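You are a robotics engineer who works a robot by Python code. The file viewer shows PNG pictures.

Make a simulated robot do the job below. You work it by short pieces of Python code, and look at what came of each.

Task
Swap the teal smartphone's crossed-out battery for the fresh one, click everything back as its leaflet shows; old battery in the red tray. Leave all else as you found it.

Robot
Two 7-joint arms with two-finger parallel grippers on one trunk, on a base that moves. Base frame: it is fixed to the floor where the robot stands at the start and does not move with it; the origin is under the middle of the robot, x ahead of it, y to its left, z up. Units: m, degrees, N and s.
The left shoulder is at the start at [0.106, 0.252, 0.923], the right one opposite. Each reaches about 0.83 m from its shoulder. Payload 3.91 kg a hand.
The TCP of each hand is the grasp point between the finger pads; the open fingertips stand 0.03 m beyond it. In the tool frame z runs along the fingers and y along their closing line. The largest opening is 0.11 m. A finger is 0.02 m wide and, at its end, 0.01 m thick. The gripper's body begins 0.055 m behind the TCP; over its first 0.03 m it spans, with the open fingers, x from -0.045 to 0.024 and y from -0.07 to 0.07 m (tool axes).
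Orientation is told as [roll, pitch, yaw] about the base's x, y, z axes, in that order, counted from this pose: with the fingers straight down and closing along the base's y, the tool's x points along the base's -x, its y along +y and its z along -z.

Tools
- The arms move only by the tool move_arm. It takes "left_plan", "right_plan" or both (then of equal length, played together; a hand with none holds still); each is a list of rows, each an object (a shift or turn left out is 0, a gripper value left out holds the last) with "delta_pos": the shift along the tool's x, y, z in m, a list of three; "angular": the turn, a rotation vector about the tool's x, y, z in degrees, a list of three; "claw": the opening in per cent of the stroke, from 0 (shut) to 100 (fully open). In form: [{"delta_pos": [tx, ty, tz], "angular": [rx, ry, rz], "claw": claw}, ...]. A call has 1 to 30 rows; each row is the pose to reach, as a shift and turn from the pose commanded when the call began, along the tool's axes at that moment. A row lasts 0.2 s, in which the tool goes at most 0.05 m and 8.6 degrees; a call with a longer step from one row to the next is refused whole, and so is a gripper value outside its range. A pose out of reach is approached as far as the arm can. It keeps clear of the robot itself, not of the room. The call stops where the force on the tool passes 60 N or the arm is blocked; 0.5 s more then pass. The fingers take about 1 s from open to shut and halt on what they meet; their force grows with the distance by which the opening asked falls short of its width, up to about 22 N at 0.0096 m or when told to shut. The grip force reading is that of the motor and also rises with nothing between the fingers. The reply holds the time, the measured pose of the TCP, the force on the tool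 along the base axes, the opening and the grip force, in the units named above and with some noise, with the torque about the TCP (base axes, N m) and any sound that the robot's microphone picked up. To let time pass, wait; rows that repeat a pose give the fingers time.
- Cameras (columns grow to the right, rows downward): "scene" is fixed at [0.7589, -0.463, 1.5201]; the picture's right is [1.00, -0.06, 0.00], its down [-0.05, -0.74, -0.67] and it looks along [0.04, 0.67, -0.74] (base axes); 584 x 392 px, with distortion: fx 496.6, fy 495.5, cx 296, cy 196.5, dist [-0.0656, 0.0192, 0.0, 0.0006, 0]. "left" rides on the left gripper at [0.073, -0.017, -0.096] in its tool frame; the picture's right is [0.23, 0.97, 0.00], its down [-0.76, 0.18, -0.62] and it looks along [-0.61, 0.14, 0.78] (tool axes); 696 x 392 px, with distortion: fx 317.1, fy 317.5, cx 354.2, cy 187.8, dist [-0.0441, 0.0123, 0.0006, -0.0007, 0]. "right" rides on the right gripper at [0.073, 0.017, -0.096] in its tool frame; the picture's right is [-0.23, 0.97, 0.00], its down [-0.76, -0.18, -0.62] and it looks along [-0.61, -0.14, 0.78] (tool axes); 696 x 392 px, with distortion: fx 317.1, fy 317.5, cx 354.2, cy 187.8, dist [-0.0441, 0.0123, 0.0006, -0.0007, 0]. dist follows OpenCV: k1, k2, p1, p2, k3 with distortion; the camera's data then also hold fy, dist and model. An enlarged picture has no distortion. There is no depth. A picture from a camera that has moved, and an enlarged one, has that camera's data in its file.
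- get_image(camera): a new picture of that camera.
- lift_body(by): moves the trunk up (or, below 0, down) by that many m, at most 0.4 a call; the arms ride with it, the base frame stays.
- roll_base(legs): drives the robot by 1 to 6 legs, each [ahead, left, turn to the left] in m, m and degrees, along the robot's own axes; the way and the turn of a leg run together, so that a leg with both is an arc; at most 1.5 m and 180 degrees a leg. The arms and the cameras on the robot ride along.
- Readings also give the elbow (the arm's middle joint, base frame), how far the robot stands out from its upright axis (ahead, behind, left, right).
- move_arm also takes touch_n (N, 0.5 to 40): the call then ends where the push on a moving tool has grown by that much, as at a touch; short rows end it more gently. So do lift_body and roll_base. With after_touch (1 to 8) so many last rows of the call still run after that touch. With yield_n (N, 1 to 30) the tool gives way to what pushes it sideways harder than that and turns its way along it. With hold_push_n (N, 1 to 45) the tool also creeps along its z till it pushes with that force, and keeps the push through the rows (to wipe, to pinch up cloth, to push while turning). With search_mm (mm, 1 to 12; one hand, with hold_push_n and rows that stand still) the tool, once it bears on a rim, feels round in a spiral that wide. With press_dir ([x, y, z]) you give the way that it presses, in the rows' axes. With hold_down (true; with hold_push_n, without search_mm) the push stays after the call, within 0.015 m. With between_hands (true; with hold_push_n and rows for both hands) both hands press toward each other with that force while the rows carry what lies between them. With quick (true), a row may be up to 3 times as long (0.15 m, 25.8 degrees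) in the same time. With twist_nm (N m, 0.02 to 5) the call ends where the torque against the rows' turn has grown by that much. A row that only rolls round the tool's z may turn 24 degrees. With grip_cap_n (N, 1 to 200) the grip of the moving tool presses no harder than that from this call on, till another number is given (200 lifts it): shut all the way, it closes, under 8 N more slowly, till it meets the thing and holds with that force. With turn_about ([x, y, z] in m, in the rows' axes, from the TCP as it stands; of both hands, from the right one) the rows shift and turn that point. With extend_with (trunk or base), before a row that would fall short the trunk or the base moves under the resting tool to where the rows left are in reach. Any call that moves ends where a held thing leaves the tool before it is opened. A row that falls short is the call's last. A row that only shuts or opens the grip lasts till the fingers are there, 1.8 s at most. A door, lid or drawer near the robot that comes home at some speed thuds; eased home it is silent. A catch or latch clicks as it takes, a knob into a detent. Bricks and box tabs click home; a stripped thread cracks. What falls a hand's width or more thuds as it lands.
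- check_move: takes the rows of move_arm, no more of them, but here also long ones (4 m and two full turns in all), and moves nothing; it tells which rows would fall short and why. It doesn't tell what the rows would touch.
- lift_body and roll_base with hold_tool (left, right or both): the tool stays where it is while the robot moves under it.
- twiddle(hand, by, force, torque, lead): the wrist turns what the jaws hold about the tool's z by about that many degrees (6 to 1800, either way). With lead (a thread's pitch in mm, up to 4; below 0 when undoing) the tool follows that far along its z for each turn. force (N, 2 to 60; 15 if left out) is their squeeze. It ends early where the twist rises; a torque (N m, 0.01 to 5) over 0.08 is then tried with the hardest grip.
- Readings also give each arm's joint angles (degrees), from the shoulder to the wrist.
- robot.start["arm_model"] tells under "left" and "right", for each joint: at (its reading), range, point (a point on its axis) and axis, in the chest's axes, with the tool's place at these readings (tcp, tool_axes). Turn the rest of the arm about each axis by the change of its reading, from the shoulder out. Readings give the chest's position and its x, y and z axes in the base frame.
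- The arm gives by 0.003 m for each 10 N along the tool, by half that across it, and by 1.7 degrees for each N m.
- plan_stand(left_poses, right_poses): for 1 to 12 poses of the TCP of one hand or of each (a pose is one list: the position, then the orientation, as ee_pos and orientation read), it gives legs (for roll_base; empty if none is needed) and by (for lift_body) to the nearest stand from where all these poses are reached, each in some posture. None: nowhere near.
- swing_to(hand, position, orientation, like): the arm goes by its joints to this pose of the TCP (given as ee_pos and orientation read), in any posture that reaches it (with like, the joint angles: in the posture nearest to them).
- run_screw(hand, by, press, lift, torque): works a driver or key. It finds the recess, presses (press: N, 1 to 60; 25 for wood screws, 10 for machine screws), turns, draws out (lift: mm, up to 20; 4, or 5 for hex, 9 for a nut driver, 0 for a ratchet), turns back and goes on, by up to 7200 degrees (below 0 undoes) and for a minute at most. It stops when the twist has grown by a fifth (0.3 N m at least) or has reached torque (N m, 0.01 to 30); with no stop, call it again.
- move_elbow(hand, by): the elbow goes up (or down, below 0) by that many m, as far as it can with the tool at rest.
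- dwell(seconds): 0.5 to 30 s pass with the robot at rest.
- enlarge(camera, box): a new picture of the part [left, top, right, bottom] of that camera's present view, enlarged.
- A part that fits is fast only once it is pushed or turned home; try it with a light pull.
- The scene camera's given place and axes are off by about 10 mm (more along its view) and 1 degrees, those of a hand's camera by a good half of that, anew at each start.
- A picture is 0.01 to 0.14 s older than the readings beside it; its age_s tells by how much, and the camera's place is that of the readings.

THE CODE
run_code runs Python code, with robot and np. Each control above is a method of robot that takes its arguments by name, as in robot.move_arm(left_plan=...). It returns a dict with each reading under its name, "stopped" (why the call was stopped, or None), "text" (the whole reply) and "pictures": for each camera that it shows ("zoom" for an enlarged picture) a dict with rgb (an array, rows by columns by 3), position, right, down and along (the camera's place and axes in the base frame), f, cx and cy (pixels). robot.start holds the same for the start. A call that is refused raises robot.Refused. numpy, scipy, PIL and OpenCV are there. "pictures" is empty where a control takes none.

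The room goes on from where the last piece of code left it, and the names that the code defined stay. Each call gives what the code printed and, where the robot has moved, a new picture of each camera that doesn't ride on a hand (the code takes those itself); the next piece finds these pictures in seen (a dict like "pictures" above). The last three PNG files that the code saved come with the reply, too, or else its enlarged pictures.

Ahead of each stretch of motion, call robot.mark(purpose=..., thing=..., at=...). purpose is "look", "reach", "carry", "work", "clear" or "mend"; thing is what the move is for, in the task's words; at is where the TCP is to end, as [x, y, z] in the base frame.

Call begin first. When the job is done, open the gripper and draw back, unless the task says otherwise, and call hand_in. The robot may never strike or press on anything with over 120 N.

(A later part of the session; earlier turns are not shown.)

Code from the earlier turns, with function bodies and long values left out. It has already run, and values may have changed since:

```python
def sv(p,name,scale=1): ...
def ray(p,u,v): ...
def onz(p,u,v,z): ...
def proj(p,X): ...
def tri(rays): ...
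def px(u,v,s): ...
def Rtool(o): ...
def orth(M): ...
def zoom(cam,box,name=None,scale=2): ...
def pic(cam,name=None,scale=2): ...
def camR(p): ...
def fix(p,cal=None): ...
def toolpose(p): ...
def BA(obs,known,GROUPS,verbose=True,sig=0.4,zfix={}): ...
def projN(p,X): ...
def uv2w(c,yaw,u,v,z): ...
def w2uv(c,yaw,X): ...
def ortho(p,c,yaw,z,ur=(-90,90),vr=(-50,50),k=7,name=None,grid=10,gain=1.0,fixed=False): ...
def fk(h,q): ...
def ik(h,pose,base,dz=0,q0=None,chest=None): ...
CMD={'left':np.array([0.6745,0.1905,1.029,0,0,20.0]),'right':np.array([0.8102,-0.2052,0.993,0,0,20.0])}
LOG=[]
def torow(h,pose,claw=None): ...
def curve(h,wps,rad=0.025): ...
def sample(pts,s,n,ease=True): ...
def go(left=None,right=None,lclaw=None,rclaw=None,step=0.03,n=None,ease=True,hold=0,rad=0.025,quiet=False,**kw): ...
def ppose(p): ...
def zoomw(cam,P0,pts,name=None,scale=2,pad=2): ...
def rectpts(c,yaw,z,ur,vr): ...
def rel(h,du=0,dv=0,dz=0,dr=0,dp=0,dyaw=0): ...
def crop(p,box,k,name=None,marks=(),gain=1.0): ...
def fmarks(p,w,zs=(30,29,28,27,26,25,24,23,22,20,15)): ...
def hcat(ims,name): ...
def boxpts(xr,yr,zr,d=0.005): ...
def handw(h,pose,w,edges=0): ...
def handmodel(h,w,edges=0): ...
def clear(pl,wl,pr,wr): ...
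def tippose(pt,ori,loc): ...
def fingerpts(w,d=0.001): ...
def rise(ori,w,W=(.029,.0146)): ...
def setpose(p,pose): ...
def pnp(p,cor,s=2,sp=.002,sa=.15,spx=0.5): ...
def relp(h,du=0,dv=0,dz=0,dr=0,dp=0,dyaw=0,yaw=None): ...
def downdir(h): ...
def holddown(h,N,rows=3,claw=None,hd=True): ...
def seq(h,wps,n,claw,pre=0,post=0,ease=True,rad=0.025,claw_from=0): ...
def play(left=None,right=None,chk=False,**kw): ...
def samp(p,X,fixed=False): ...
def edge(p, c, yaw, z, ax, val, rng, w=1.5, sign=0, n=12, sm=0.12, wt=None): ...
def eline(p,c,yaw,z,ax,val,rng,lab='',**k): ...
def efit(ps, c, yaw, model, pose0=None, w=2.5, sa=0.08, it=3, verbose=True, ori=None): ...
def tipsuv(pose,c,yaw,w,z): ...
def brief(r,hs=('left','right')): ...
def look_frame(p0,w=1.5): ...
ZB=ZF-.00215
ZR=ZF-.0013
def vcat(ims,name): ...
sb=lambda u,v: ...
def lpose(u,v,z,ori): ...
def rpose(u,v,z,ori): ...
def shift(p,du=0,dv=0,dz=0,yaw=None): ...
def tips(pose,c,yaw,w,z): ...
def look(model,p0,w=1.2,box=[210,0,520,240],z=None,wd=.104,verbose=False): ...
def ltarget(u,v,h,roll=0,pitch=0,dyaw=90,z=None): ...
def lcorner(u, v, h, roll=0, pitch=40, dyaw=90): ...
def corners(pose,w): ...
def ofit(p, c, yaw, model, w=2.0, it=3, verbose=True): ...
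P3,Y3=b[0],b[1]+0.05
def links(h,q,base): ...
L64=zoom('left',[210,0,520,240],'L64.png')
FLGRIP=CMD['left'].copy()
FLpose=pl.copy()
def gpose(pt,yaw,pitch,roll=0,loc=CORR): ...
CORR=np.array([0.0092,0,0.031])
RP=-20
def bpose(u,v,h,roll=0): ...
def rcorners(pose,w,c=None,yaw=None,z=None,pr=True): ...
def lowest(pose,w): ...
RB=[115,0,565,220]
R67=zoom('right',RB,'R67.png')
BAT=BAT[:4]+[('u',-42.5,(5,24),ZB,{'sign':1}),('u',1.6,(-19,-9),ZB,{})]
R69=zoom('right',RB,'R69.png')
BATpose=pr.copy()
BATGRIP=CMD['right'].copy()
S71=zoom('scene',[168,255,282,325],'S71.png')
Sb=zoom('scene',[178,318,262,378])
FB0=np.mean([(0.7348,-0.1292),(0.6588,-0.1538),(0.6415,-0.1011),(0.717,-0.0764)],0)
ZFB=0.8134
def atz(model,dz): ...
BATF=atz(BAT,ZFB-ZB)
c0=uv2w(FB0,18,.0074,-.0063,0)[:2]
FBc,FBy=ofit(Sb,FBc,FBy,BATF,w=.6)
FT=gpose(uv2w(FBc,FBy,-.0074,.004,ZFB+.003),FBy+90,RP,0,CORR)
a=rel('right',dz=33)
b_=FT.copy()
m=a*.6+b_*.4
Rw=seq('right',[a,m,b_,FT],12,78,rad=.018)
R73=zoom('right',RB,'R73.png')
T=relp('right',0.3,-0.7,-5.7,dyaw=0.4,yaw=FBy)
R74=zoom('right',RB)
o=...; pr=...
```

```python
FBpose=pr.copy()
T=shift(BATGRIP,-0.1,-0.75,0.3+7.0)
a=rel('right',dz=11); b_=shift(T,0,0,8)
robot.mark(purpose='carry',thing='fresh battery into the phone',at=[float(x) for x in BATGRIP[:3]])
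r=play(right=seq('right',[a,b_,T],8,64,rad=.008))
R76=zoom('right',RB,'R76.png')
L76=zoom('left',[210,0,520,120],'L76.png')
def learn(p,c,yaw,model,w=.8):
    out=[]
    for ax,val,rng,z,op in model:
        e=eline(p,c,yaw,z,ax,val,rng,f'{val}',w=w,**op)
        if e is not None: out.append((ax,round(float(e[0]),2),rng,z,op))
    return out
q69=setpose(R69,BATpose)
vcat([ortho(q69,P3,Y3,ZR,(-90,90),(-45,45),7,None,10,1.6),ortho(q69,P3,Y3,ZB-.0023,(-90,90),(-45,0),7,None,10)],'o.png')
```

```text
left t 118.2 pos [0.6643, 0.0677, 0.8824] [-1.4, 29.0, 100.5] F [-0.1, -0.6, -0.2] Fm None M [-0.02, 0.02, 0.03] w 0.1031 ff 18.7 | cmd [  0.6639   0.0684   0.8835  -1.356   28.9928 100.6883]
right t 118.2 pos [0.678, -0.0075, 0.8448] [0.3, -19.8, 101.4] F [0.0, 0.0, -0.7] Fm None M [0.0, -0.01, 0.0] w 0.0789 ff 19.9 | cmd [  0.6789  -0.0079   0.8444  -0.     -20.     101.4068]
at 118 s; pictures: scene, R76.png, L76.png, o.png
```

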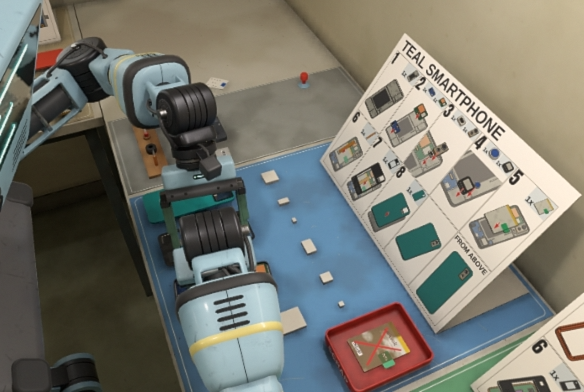

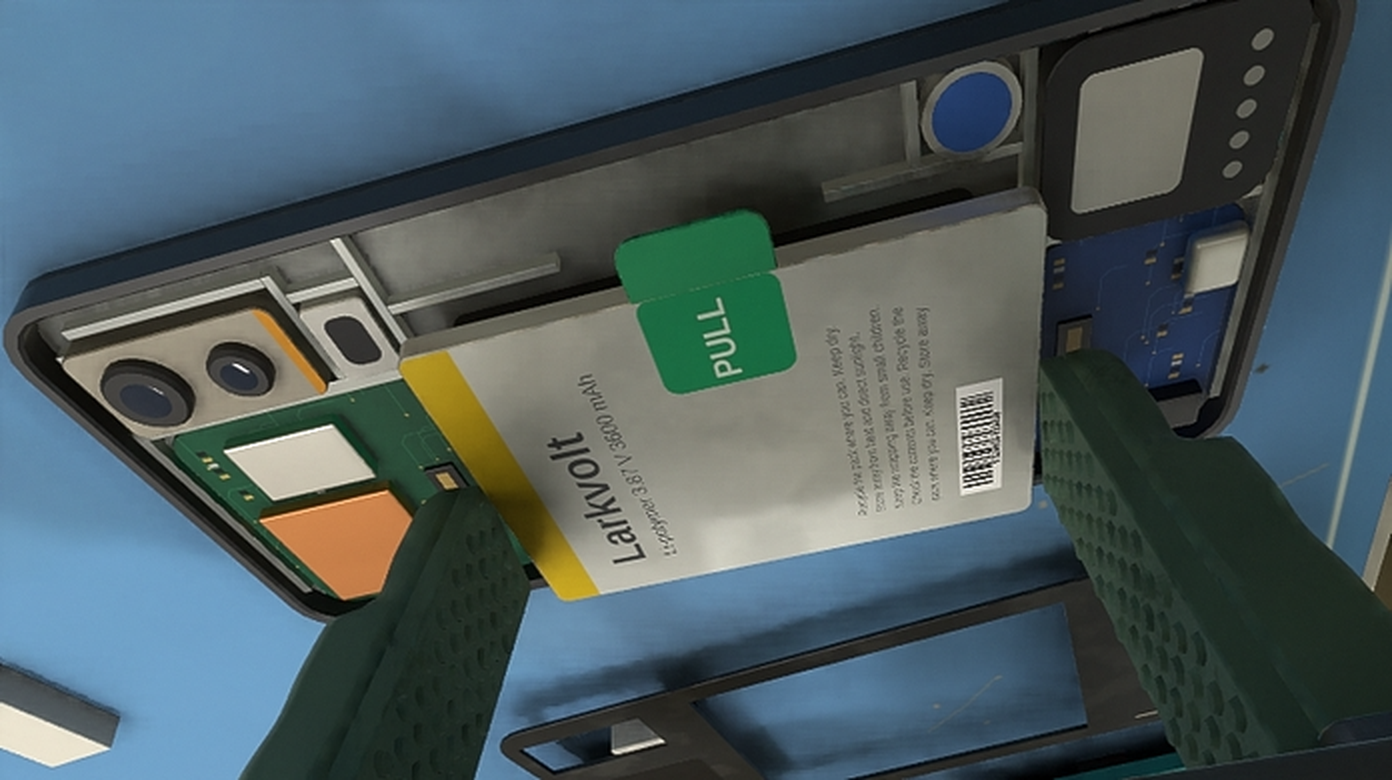

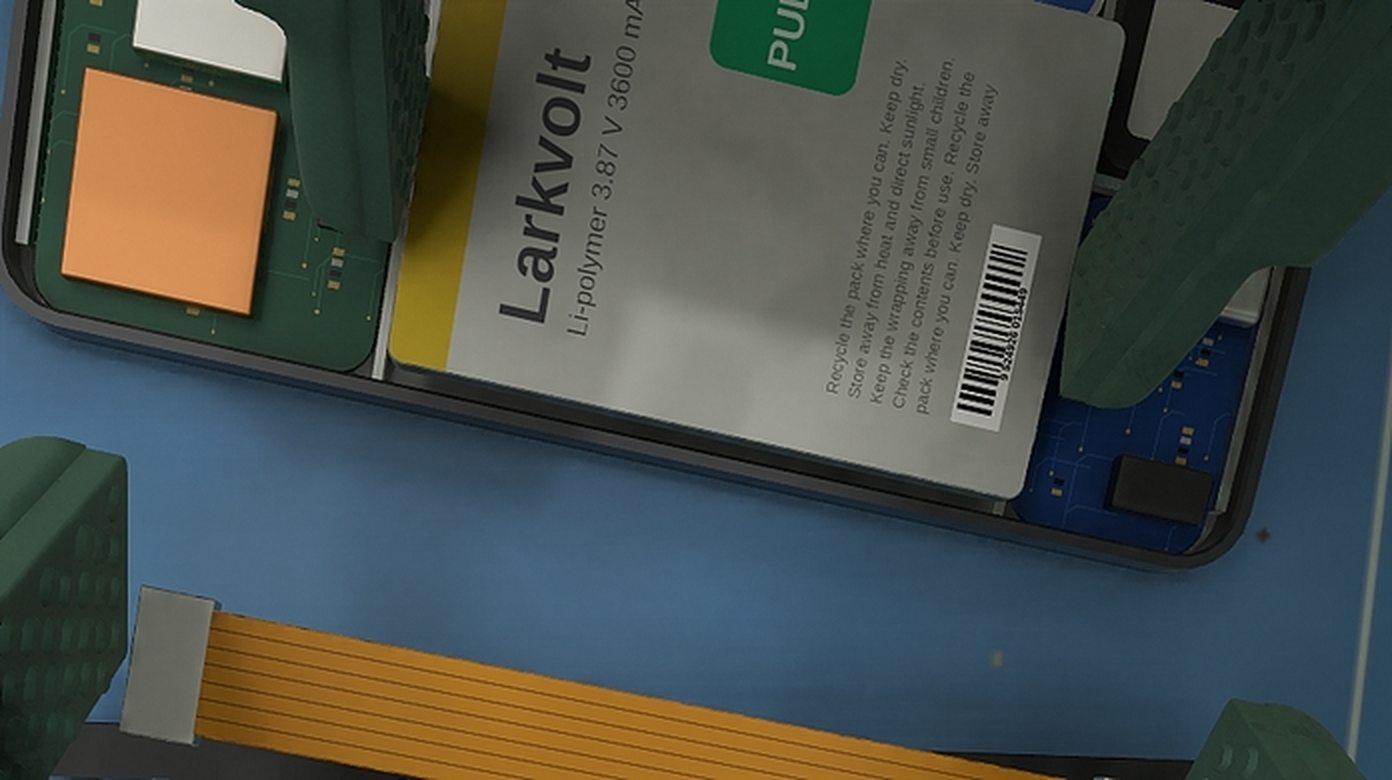

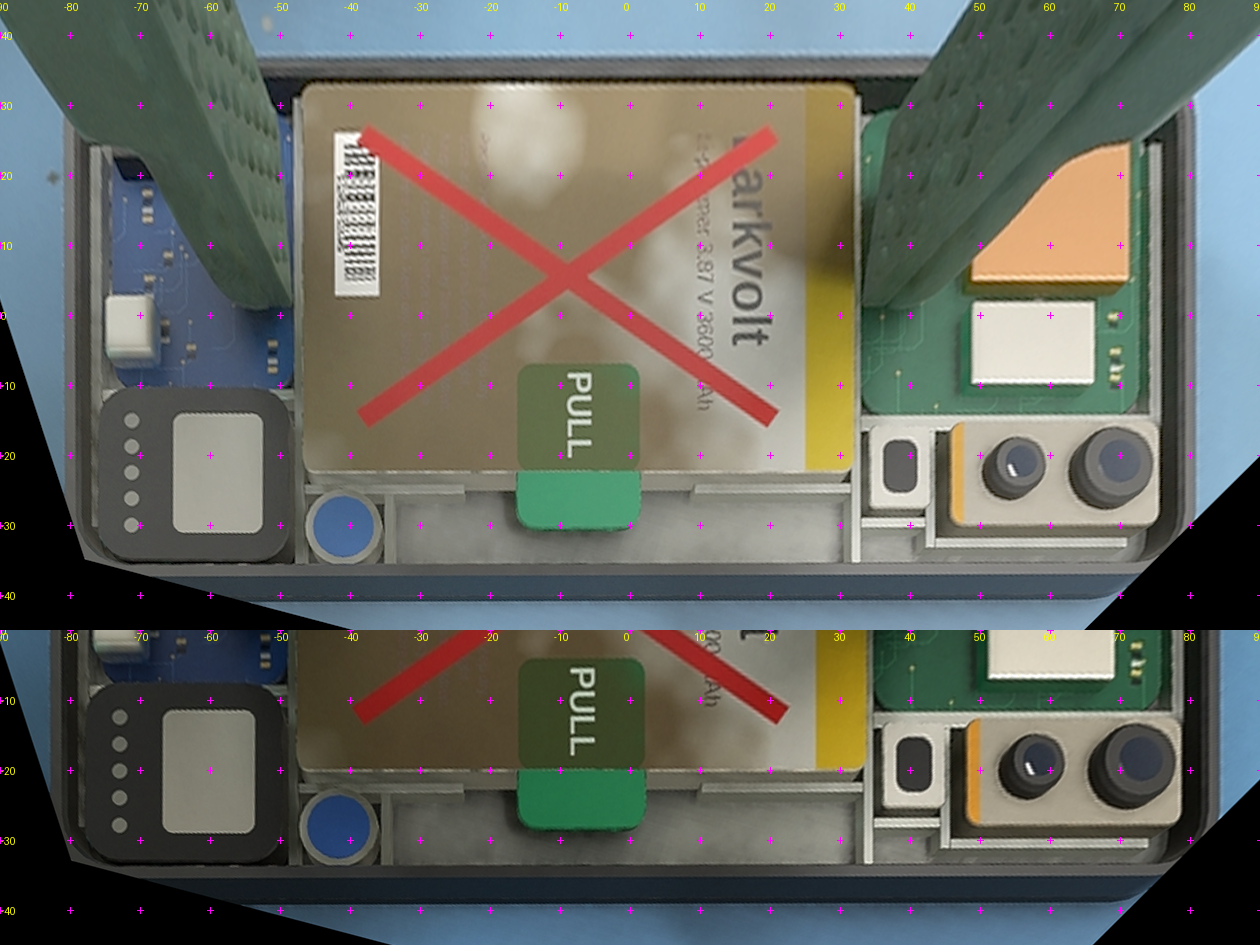

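```python
CHR=learn(q69,P3,Y3,[('v',-35.4,(-28,25),ZR,{}),('u',80.7,(-20,20),ZR,{}),('u',-80.8,(-15,15),ZR,{}),('u',-65.7,(-27,-17),ZB+.0001,{}),('u',-52.8,(-27,-17),ZB+.0001,{}),('v',-13.5,(-63,-55),ZB+.0001,{}),('v',-11.6,(42,70),ZB-.0023,{})])
for im,p0 in ((R67,shift(BATpose,2.1,-2.2,5.3)),):
    p=efit(im,P3,Y3,CHR,pose0=p0,w=1.0); rcorners(p,.085)
def rlook(p0,w=1.2,name=None):
    z=zoom('right',RB,name); p=efit(z,P3,Y3,CHR,pose0=p0,w=w); return z,p,rcorners(p,.079)
pr=efit(R76,P3,Y3,CHR,pose0=shift(BATpose,-1.5,-.9,7.9),w=1.2); o=rcorners(pr,.079)
ph=efit(R76,P3,Y3,BAT,pose0=shift(BATpose,0,-.4,.3),w=1.0,sa=3); rcorners(ph,.079)
```

```text
-35.4 v=-35.38 at -2  ang 0.16 sd 0.010 n11
80.7 u=80.81 at -0  ang -0.02 sd 0.006 n12
-80.8 u=-80.91 at -0  ang 0.23 sd 0.020 n12
-65.7 u=-65.68 at -22  ang -0.17 sd 0.003 n12
-52.8 u=-52.81 at -22  ang -0.17 sd 0.005 n12
-13.5 v=-13.38 at -59  ang -0.29 sd 0.013 n12
-11.6 v=-11.61 at 56  ang 0.15 sd 0.005 n12
 res [(0, 0.01, 0.04), (1, 0.0, 0.01), (2, 0.01, 0.06), (3, -0.02, 0.0), (4, 0.0, 0.01), (5, 0.0, 0.02), (6, -0.01, 0.02)]
 pose [  0.6836  -0.009    0.8433   0.2275 -19.7293 101.3462] d [ 1.73 -0.87 -0.04] [0.   0.   0.08]
 R corners far/mid/near [[37.23, 2.11, 3.6], [-5.27, 2.09, 3.76], [-47.77, 2.08, 3.92]] dyaw -0.06
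 res [(0, 0.0, 0.05), (1, 0.0, 0.02), (2, 0.03, 0.06), (3, -0.0, 0.01), (4, -0.01, 0.01), (5, 0.0, 0.01), (6, -0.01, 0.03)]
 pose [  0.6805  -0.0082   0.8458   0.2989 -19.9159 101.2414] d [ 1.41 -0.28  0.18] [0.01 0.   0.02]
 R corners far/mid/near [[31.32, 3.54, 6.11], [-8.17, 3.59, 6.3], [-47.67, 3.63, 6.5]] dyaw -0.17
 res [(0, 0.02, 0.01), (1, 0.01, 0.01), (2, 0.0, 0.02), (3, 0.04, 0.01), (4, -0.01, 0.04), (5, -0.09, 0.0)]
 pose [  0.6809  -0.0078   0.8384   0.0043 -19.68   101.3488] d [ 1.8   0.13 -7.24] [-0.29  0.24  0.13]
 R corners far/mid/near [[31.94, 3.74, -1.13], [-7.56, 3.78, -1.13], [-47.06, 3.81, -1.12]] dyaw -0.06
at 118 s; pictures: none, as the robot has not moved
```

```python
INH=np.array([-7.56,3.80,-1.15])
r=play(right=seq('right',[relp('right',0.45,-0.1,-5.2,dr=-0.25,dyaw=0.15)],3,64))
R77,pr,o=rlook(shift(pr,.45,0,-5.2),name='R77.png'); print('battery offset',o[1]-INH)
```

```text
left t 119.0 pos [0.6642, 0.0678, 0.8825] [-1.4, 29.0, 100.5] F [-1.0, 0.4, -0.5] Fm None M [0.0, -0.02, 0.03] w 0.1031 ff 19.4 | cmd [  0.6639   0.0684   0.8835  -1.356   28.9928 100.6883]
right t 119.0 pos [0.6794, -0.0073, 0.8411] [-0.2, -19.6, 101.7] F [-0.5, -0.1, -0.5] Fm None M [0.0, -0.03, 0.04] w 0.079 ff 20.1 | cmd [  0.6793  -0.0079   0.8392  -0.25   -20.     101.5568]
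 res [(0, 0.11, 0.05), (1, 0.1, 0.11), (2, 0.11, 0.05), (3, -0.01, 0.0), (4, -0.09, 0.01), (5, -0.04, 0.02), (6, -0.02, 0.04)]
 pose [  0.6809  -0.007    0.8406  -0.2072 -19.7783 101.4908] d [ 1.32 -1.52 -0.68] [ 0.05 -0.01 -0.  ]
 R corners far/mid/near [[32.19, 4.62, 1.16], [-7.31, 4.61, 1.02], [-46.81, 4.6, 0.89]] dyaw 0.08
battery offset [0.2475 0.8097 2.1736]
at 119 s; pictures: scene, R77.png
```

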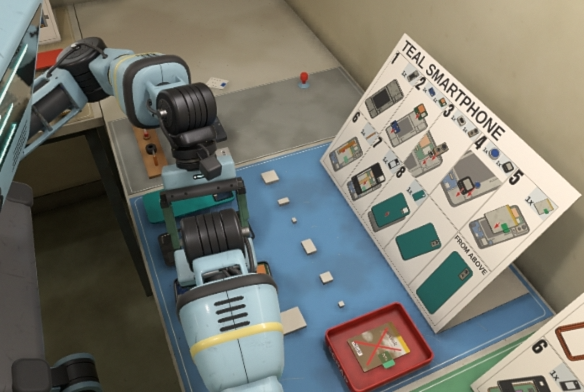

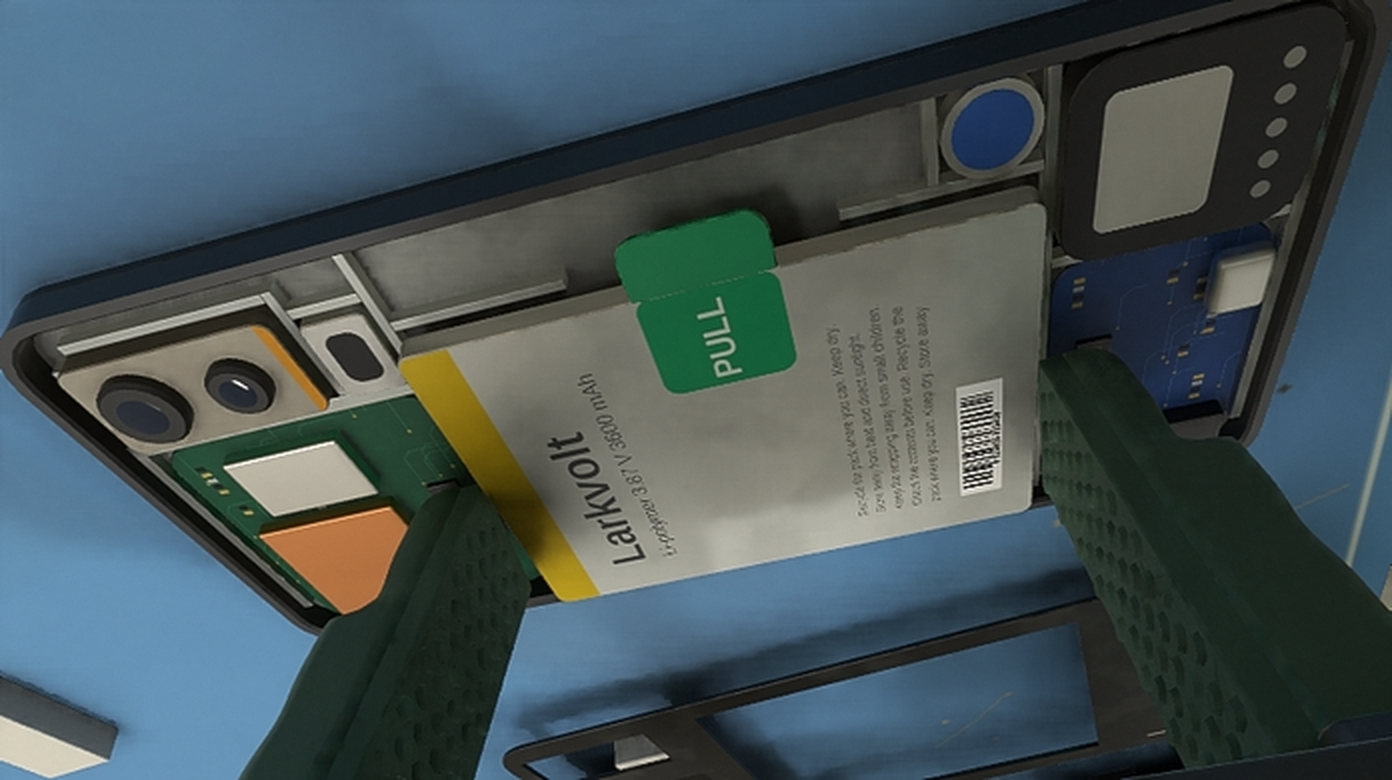

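```python
R77,pr,o=rlook(pr); print('battery offset',o[1]-INH)
p2=efit(R77,P3,Y3,CHR,pose0=pr,w=.8,sa=2); rcorners(p2,.079)
ph=efit(R77,P3,Y3,BAT,pose0=ph,w=1.0,sa=3); rcorners(ph,.079)
L77=zoom('left',[210,0,520,120],'L77.png')
for lab,ax,val,rng,z in (('rib near in','u',-48.0,(-5,28),ZB-.0023),('rib near out','u',-49.2,(-5,28),ZB-.0023),('rib far in','u',32.9,(-5,28),ZB-.0023),('rib far out','u',34.2,(-5,28),ZB-.0023),('rib -v in','v',-22.1,(12,30),ZB-.0023),('rib -v out','v',-23.3,(12,30),ZB-.0023),('rim+ in','v',35.2,(-40,25),ZR),('rim+ out','v',36.8,(-40,25),ZR),('rim- in','v',-35.3,(-30,25),ZR)):
    eline(S71,P3,Y3,z,ax,val,rng,lab,w=.55)
```

```text
res [(0, 0.0, 0.05), (1, -0.0, 0.01), (2, 0.03, 0.05), (3, -0.01, 0.0), (4, -0.01, 0.01), (5, 0.0, 0.02), (6, 0.0, 0.03)]
 pose [  0.6813  -0.0074   0.8412  -0.244  -19.7632 101.4643] d [ 1.71 -1.96 -0.01] [ 0.01  0.   -0.03]
 R corners far/mid/near [[32.5, 4.08, 1.85], [-7.0, 4.1, 1.69], [-46.5, 4.11, 1.53]] dyaw 0.06
battery offset [0.5608 0.2965 2.8368]
 res [(0, 0.01, 0.05), (1, 0.0, 0.01), (2, 0.02, 0.05), (3, -0.01, 0.0), (4, 0.0, 0.01), (5, 0.01, 0.02), (6, -0.0, 0.03)]
 pose [  0.6813  -0.0074   0.8412  -0.2121 -19.7153 101.4754] d [ 1.74 -1.95  0.01] [ 0.04  0.05 -0.02]
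 R corners far/mid/near [[32.52, 4.07, 1.84], [-6.98, 4.07, 1.71], [-46.48, 4.07, 1.57]] dyaw 0.07
 res [(0, 0.01, 0.01), (1, 0.0, 0.01), (2, -0.0, 0.02), (3, 0.04, 0.01), (4, -0.01, 0.04), (5, -0.09, 0.0)]
 pose [  0.6809  -0.0076   0.8384   0.0197 -19.3819 101.3399] d [ 1.31 -2.14 -2.8 ] [ 0.27  0.38 -0.15]
 R corners far/mid/near [[31.94, 3.73, -1.13], [-7.56, 3.77, -1.11], [-47.06, 3.82, -1.1]] dyaw -0.07
rib near in u=-47.94 at 12  ang 0.16 sd 0.046 n12
rib near out u=-49.22 at 12  ang 0.21 sd 0.009 n12
rib far in u=33.08 at 12  ang 0.11 sd 0.018 n11
rib far out u=34.36 at 12  ang 0.23 sd 0.008 n11
rib -v in v=-22.14 at 21  ang 0.44 sd 0.112 n12
rib -v out v=-23.09 at 21  ang 0.14 sd 0.011 n12
rim+ in v=35.23 at -8  ang 0.16 sd 0.017 n12
rim+ out v=36.71 at -8  ang 0.17 sd 0.012 n12
rim- in v=-35.31 at -2  ang 0.19 sd 0.008 n12
at 119 s; pictures: L77.png
```

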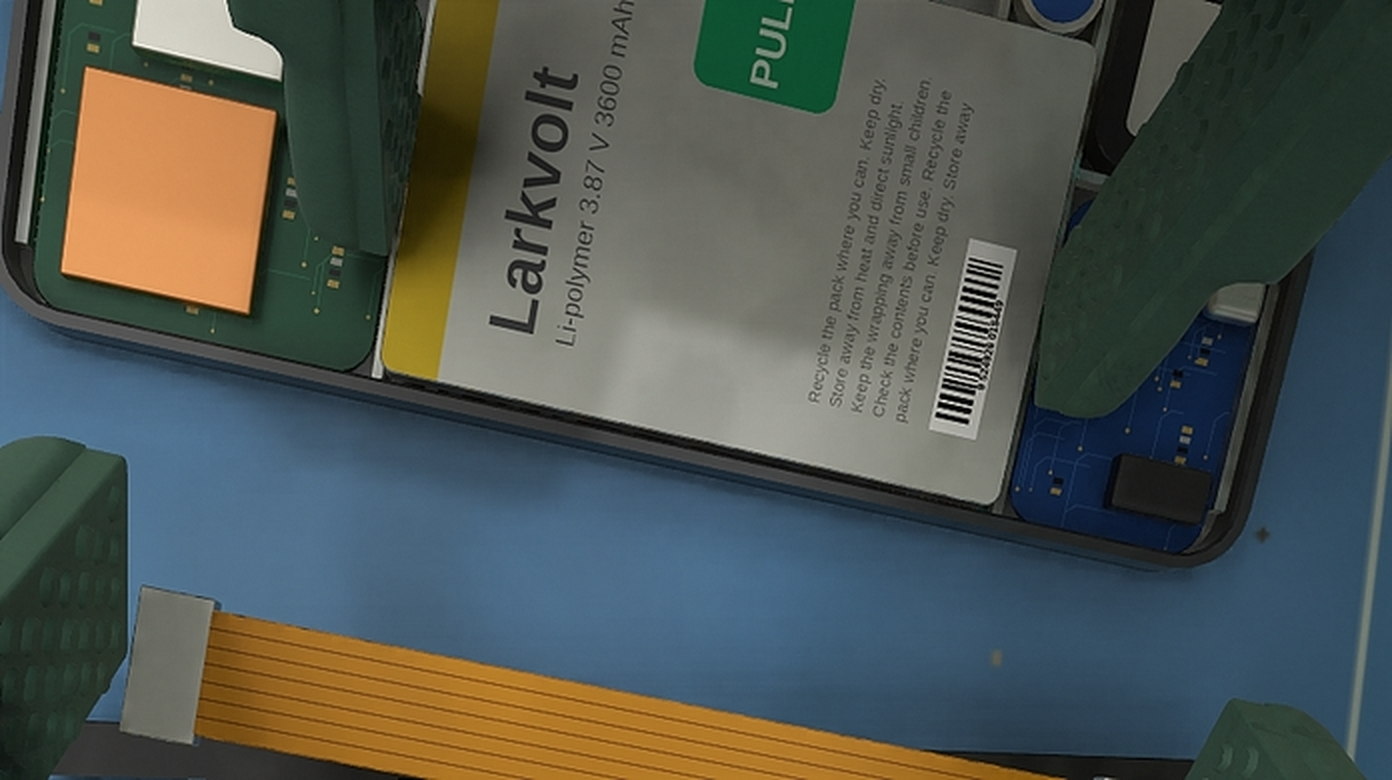

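```python
import time
r=play(right=seq('right',[relp('right',-0.45,0,-1.0),relp('right',-0.45,0,-2.6)],3,64))
time.sleep(.4)
R78,pr,o=rlook(shift(pr,-.5,0,-2.4),name='R78.png'); print('battery offset',o[1]-INH)
ph=efit(R78,P3,Y3,BAT,pose0=ph,w=1.0,sa=3); rcorners(ph,.079)
L78=zoom('left',[210,0,520,120],'L78.png')
```

```text
left t 120.0 pos [0.6642, 0.0678, 0.8824] [-1.4, 29.0, 100.5] F [0.9, -0.1, 0.5] Fm None M [0.01, 0.01, 0.01] w 0.1031 ff 19.3 | cmd [  0.6639   0.0684   0.8835  -1.356   28.9928 100.6883]
right t 120.0 pos [0.6789, -0.0071, 0.8381] [-0.2, -19.6, 101.7] F [-0.5, 0.1, -0.3] Fm None M [0.01, 0.01, -0.02] w 0.0789 ff 19.5 | cmd [  0.6789  -0.008    0.8366  -0.25   -20.     101.5568]
 res [(0, -0.05, 0.05), (1, -0.01, 0.01), (2, -0.06, 0.06), (3, 0.0, 0.0), (4, 0.04, 0.01), (5, 0.03, 0.02), (6, 0.0, 0.03)]
 pose [  0.6806  -0.0073   0.8391  -0.14   -19.7604 101.5155] d [ 0.62 -0.49 -0.15] [-0.03  0.01  0.18]
 R corners far/mid/near [[31.83, 4.41, -0.29], [-7.67, 4.36, -0.39], [-47.17, 4.32, -0.48]] dyaw 0.11
battery offset [-0.107   0.5642  0.7645]
 res [(0, 0.02, 0.02), (1, 0.0, 0.01), (2, -0.0, 0.02), (3, 0.04, 0.01), (4, -0.01, 0.04), (5, -0.09, 0.0)]
 pose [  0.6809  -0.0076   0.8384   0.0108 -19.371  101.3379] d [ 0.87 -0.82 -0.87] [0.12 0.4  0.  ]
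 R corners far/mid/near [[31.94, 3.73, -1.12], [-7.56, 3.77, -1.11], [-47.06, 3.82, -1.11]] dyaw -0.07
at 120 s; pictures: scene, R78.png, L78.png
```

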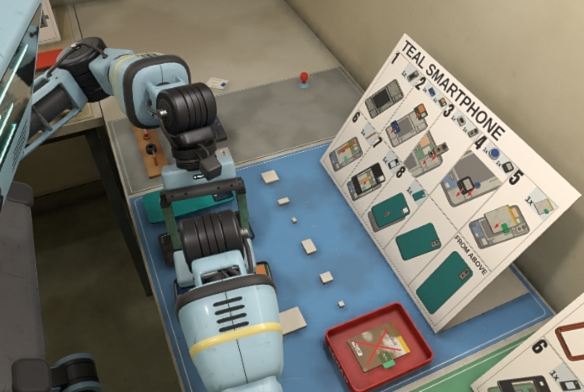

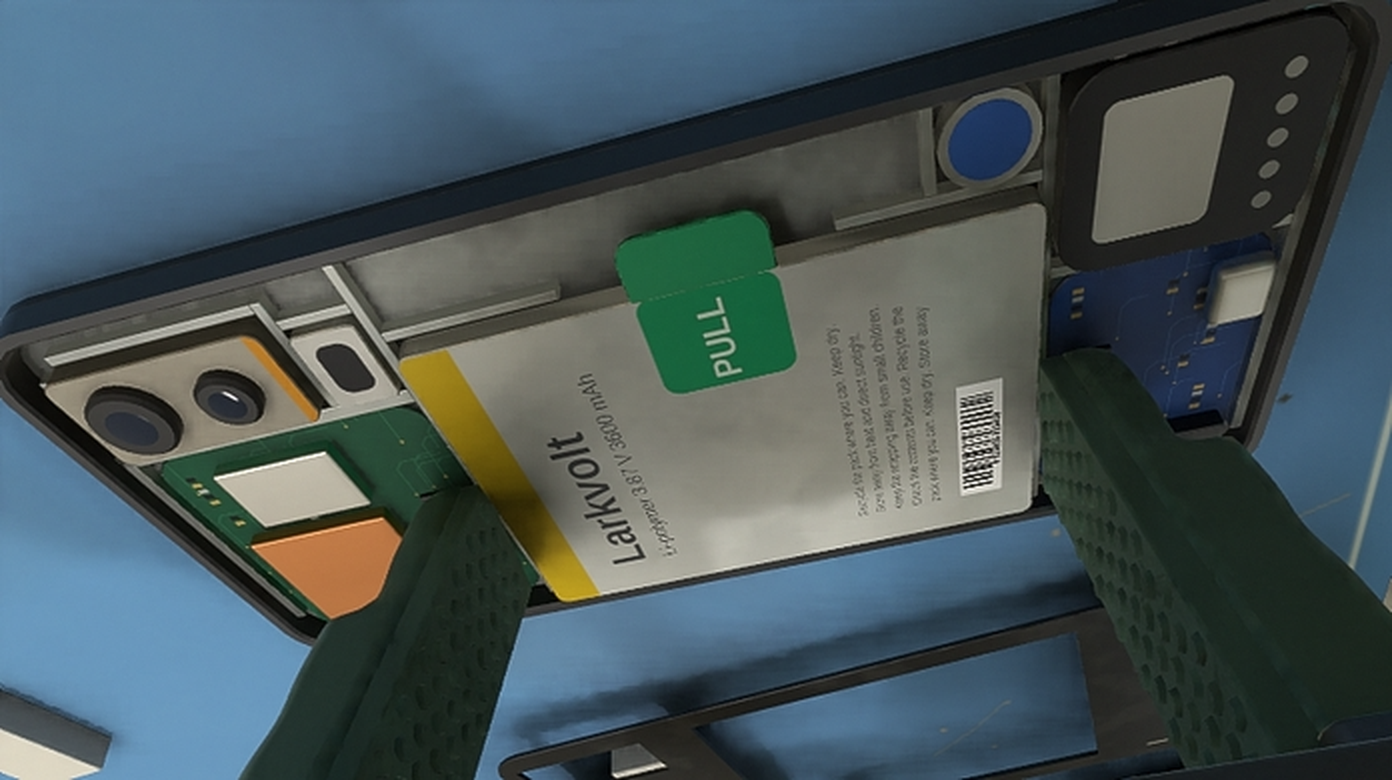

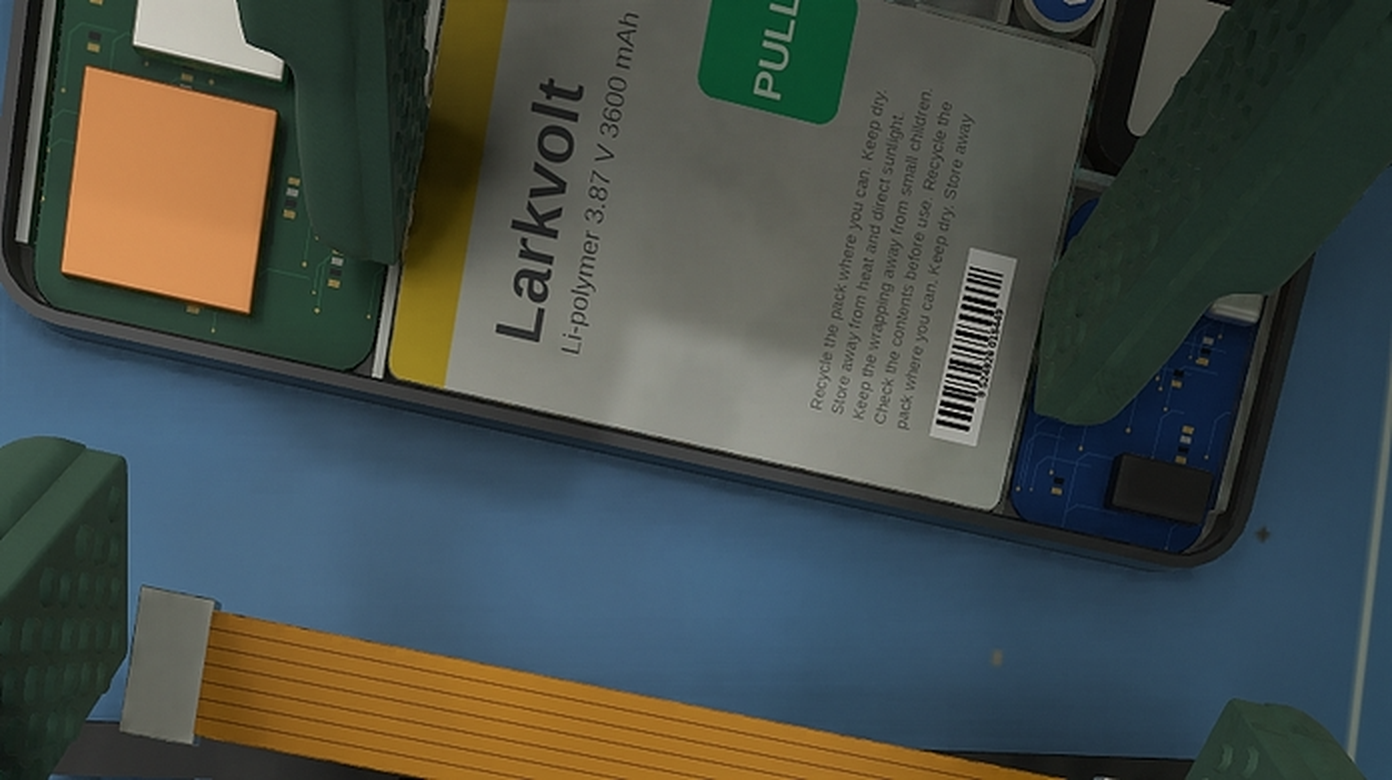

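```python
T=relp('right',0,-0.15,-0.6)
r=play(right=[(T,64),(T,77)])
time.sleep(.4)
R79,pr,o=rlook(pr,name='R79.png')
ph=efit(R79,P3,Y3,BAT,pose0=pr,w=1.2,sa=3); o2=rcorners(ph,.079); print('battery offset',o[1]-o2[1],(pr-ph)[3:])
L79=zoom('left',[210,0,520,120],'L79.png')
```

```text
left t 120.6 pos [0.6641, 0.0678, 0.8825] [-1.4, 29.0, 100.5] F [1.0, 0.1, -0.3] Fm None M [0.02, 0.01, 0.01] w 0.1031 ff 18.6 | cmd [  0.6639   0.0684   0.8835  -1.356   28.9928 100.6883]
right t 120.6 pos [0.6802, -0.0065, 0.8381] [-0.2, -19.6, 101.7] F [0.6, -0.2, 0.1] Fm None M [0.02, 0.03, 0.01] w 0.0851 ff 0.1 | cmd [  0.6789  -0.0081   0.836   -0.25   -20.     101.5568]
 res [(0, -0.05, 0.05), (1, -0.0, 0.02), (2, 0.02, 0.06), (3, -0.01, 0.0), (4, 0.0, 0.01), (5, 0.02, 0.02), (6, 0.02, 0.03)]
 pose [  0.6805  -0.0073   0.8382  -0.2197 -19.7794 101.4858] d [ 2.75 -1.63  0.01] [-0.    0.01 -0.03]
 R corners far/mid/near [[31.76, 4.4, -1.21], [-7.74, 4.39, -1.36], [-47.24, 4.39, -1.5]] dyaw 0.08
 res [(0, 0.02, 0.01), (1, 0.01, 0.02), (2, -0.0, 0.01), (3, 0.05, 0.01), (4, -0.01, 0.06), (5, -0.09, 0.0)]
 pose [  0.6807  -0.0077   0.8384  -0.2837 -19.4186 101.4133] d [ 2.95 -2.05  0.2 ] [-0.07  0.37 -0.11]
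 R corners far/mid/near [[31.91, 3.68, -0.99], [-7.59, 3.74, -1.18], [-47.09, 3.8, -1.36]] dyaw 0.01
battery offset [-0.1474  0.6516 -0.1799] [ 0.064  -0.3608  0.0725]
at 121 s; pictures: scene, R79.png, L79.png
```

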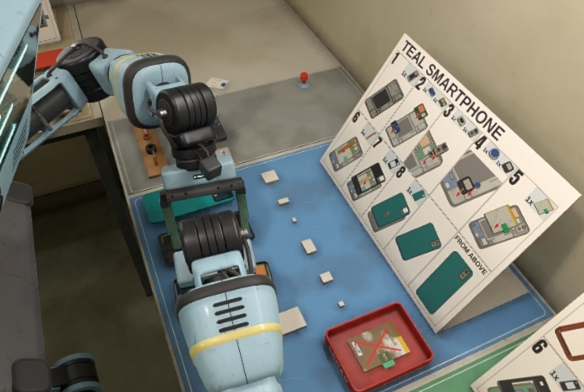

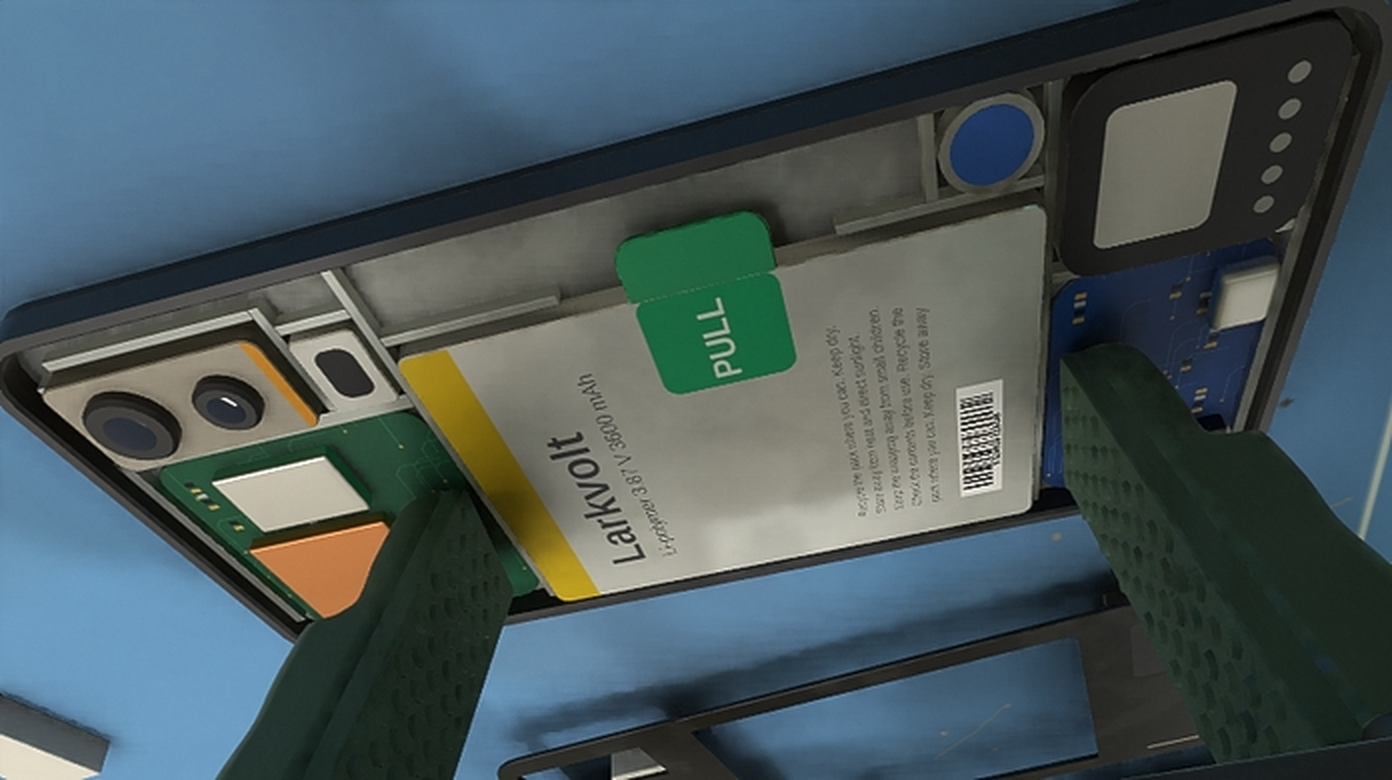

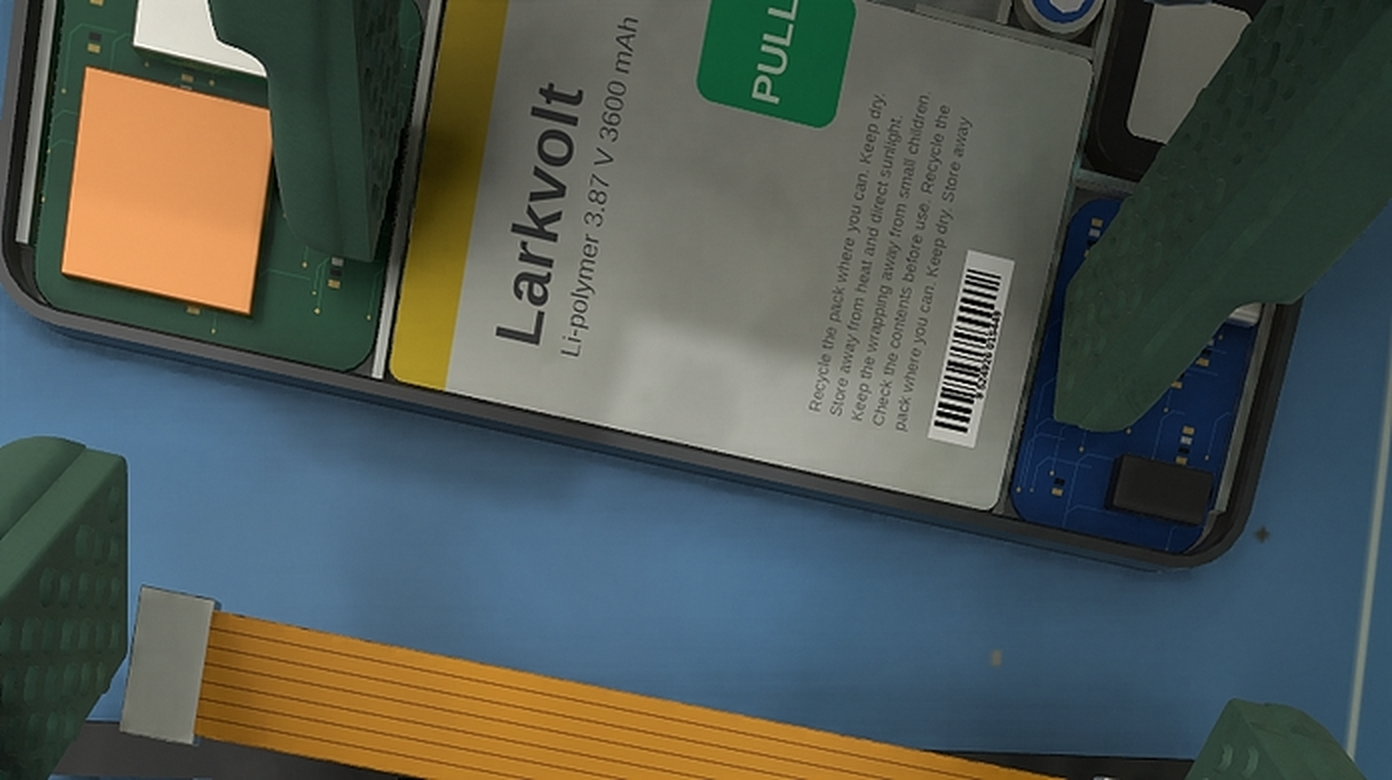

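```python
print([(x['time'],[l for l in x['text'].split('\n') if 'heard' in l]) for x in LOG if 'heard' in x['text']])
RPARK=np.array([0.712,-0.185,0.872,0,-20,101.5])
LT=shift(FLGRIP,0.3,0,5.5)
Rw=seq('right',[relp('right',0,-2,16),RPARK],8,77,rad=.012)
Lw=seq('left',[shift(LT,0,6,12),LT],7,86,pre=2,rad=.02)
play(Lw,Rw,chk=True)
robot.mark(purpose='carry',thing='flex cable back onto its sockets',at=[float(x) for x in FLGRIP[:3]])
r=play(Lw,Rw); print(r['left_elbow'],r['right_elbow'])
time.sleep(.4)
LB=[210,0,520,240]
L80=zoom('left',LB,'L80.png'); S80=zoom('scene',[168,255,282,325],'S80.png')
q64=setpose(L64,FLpose)
vcat([ortho(q64,P3,Y3,ZR,(-90,90),(-45,45),7,None,10,1.6)],'o.png')
```

```text
[(20.1, ['heard: pop']), (60.9, ['heard: pop']), (99.1, ['heard: pop'])]
[(48, 'cam', 'wrist', 91), (67, 'fing', 'fing', 97), (86, 'fing', 'fing', 100), (106, 'fing', 'fing', 104), (123, 'cam', 'box', 107), (138, 'cam', 'box', 110), (149, 'cam', 'box', 113), (155, 'cam', 'box', 114), (151, 'cam', 'box', 114)]
left t 122.9 pos [0.6761, 0.0104, 0.8418] [-1.7, 31.9, 100.3] F [-0.4, -0.2, 0.2] Fm None M [0.01, -0.01, -0.01] w 0.1031 ff 19.1 | cmd [  0.6757   0.0095   0.842   -1.356   31.9928 100.6883]
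right t 122.9 pos [0.7124, -0.1825, 0.8736] [0.1, -20.1, 101.4] F [-0.5, -0.3, -0.6] Fm None M [0.0, 0.01, -0.01] w 0.0851 ff 0.0 | cmd [  0.712  -0.185   0.872   0.    -20.    101.5  ]
[0.4638, 0.3477, 0.9562] [0.6908, -0.5345, 0.9552]
at 123 s; pictures: scene, L80.png, S80.png, o.png
```

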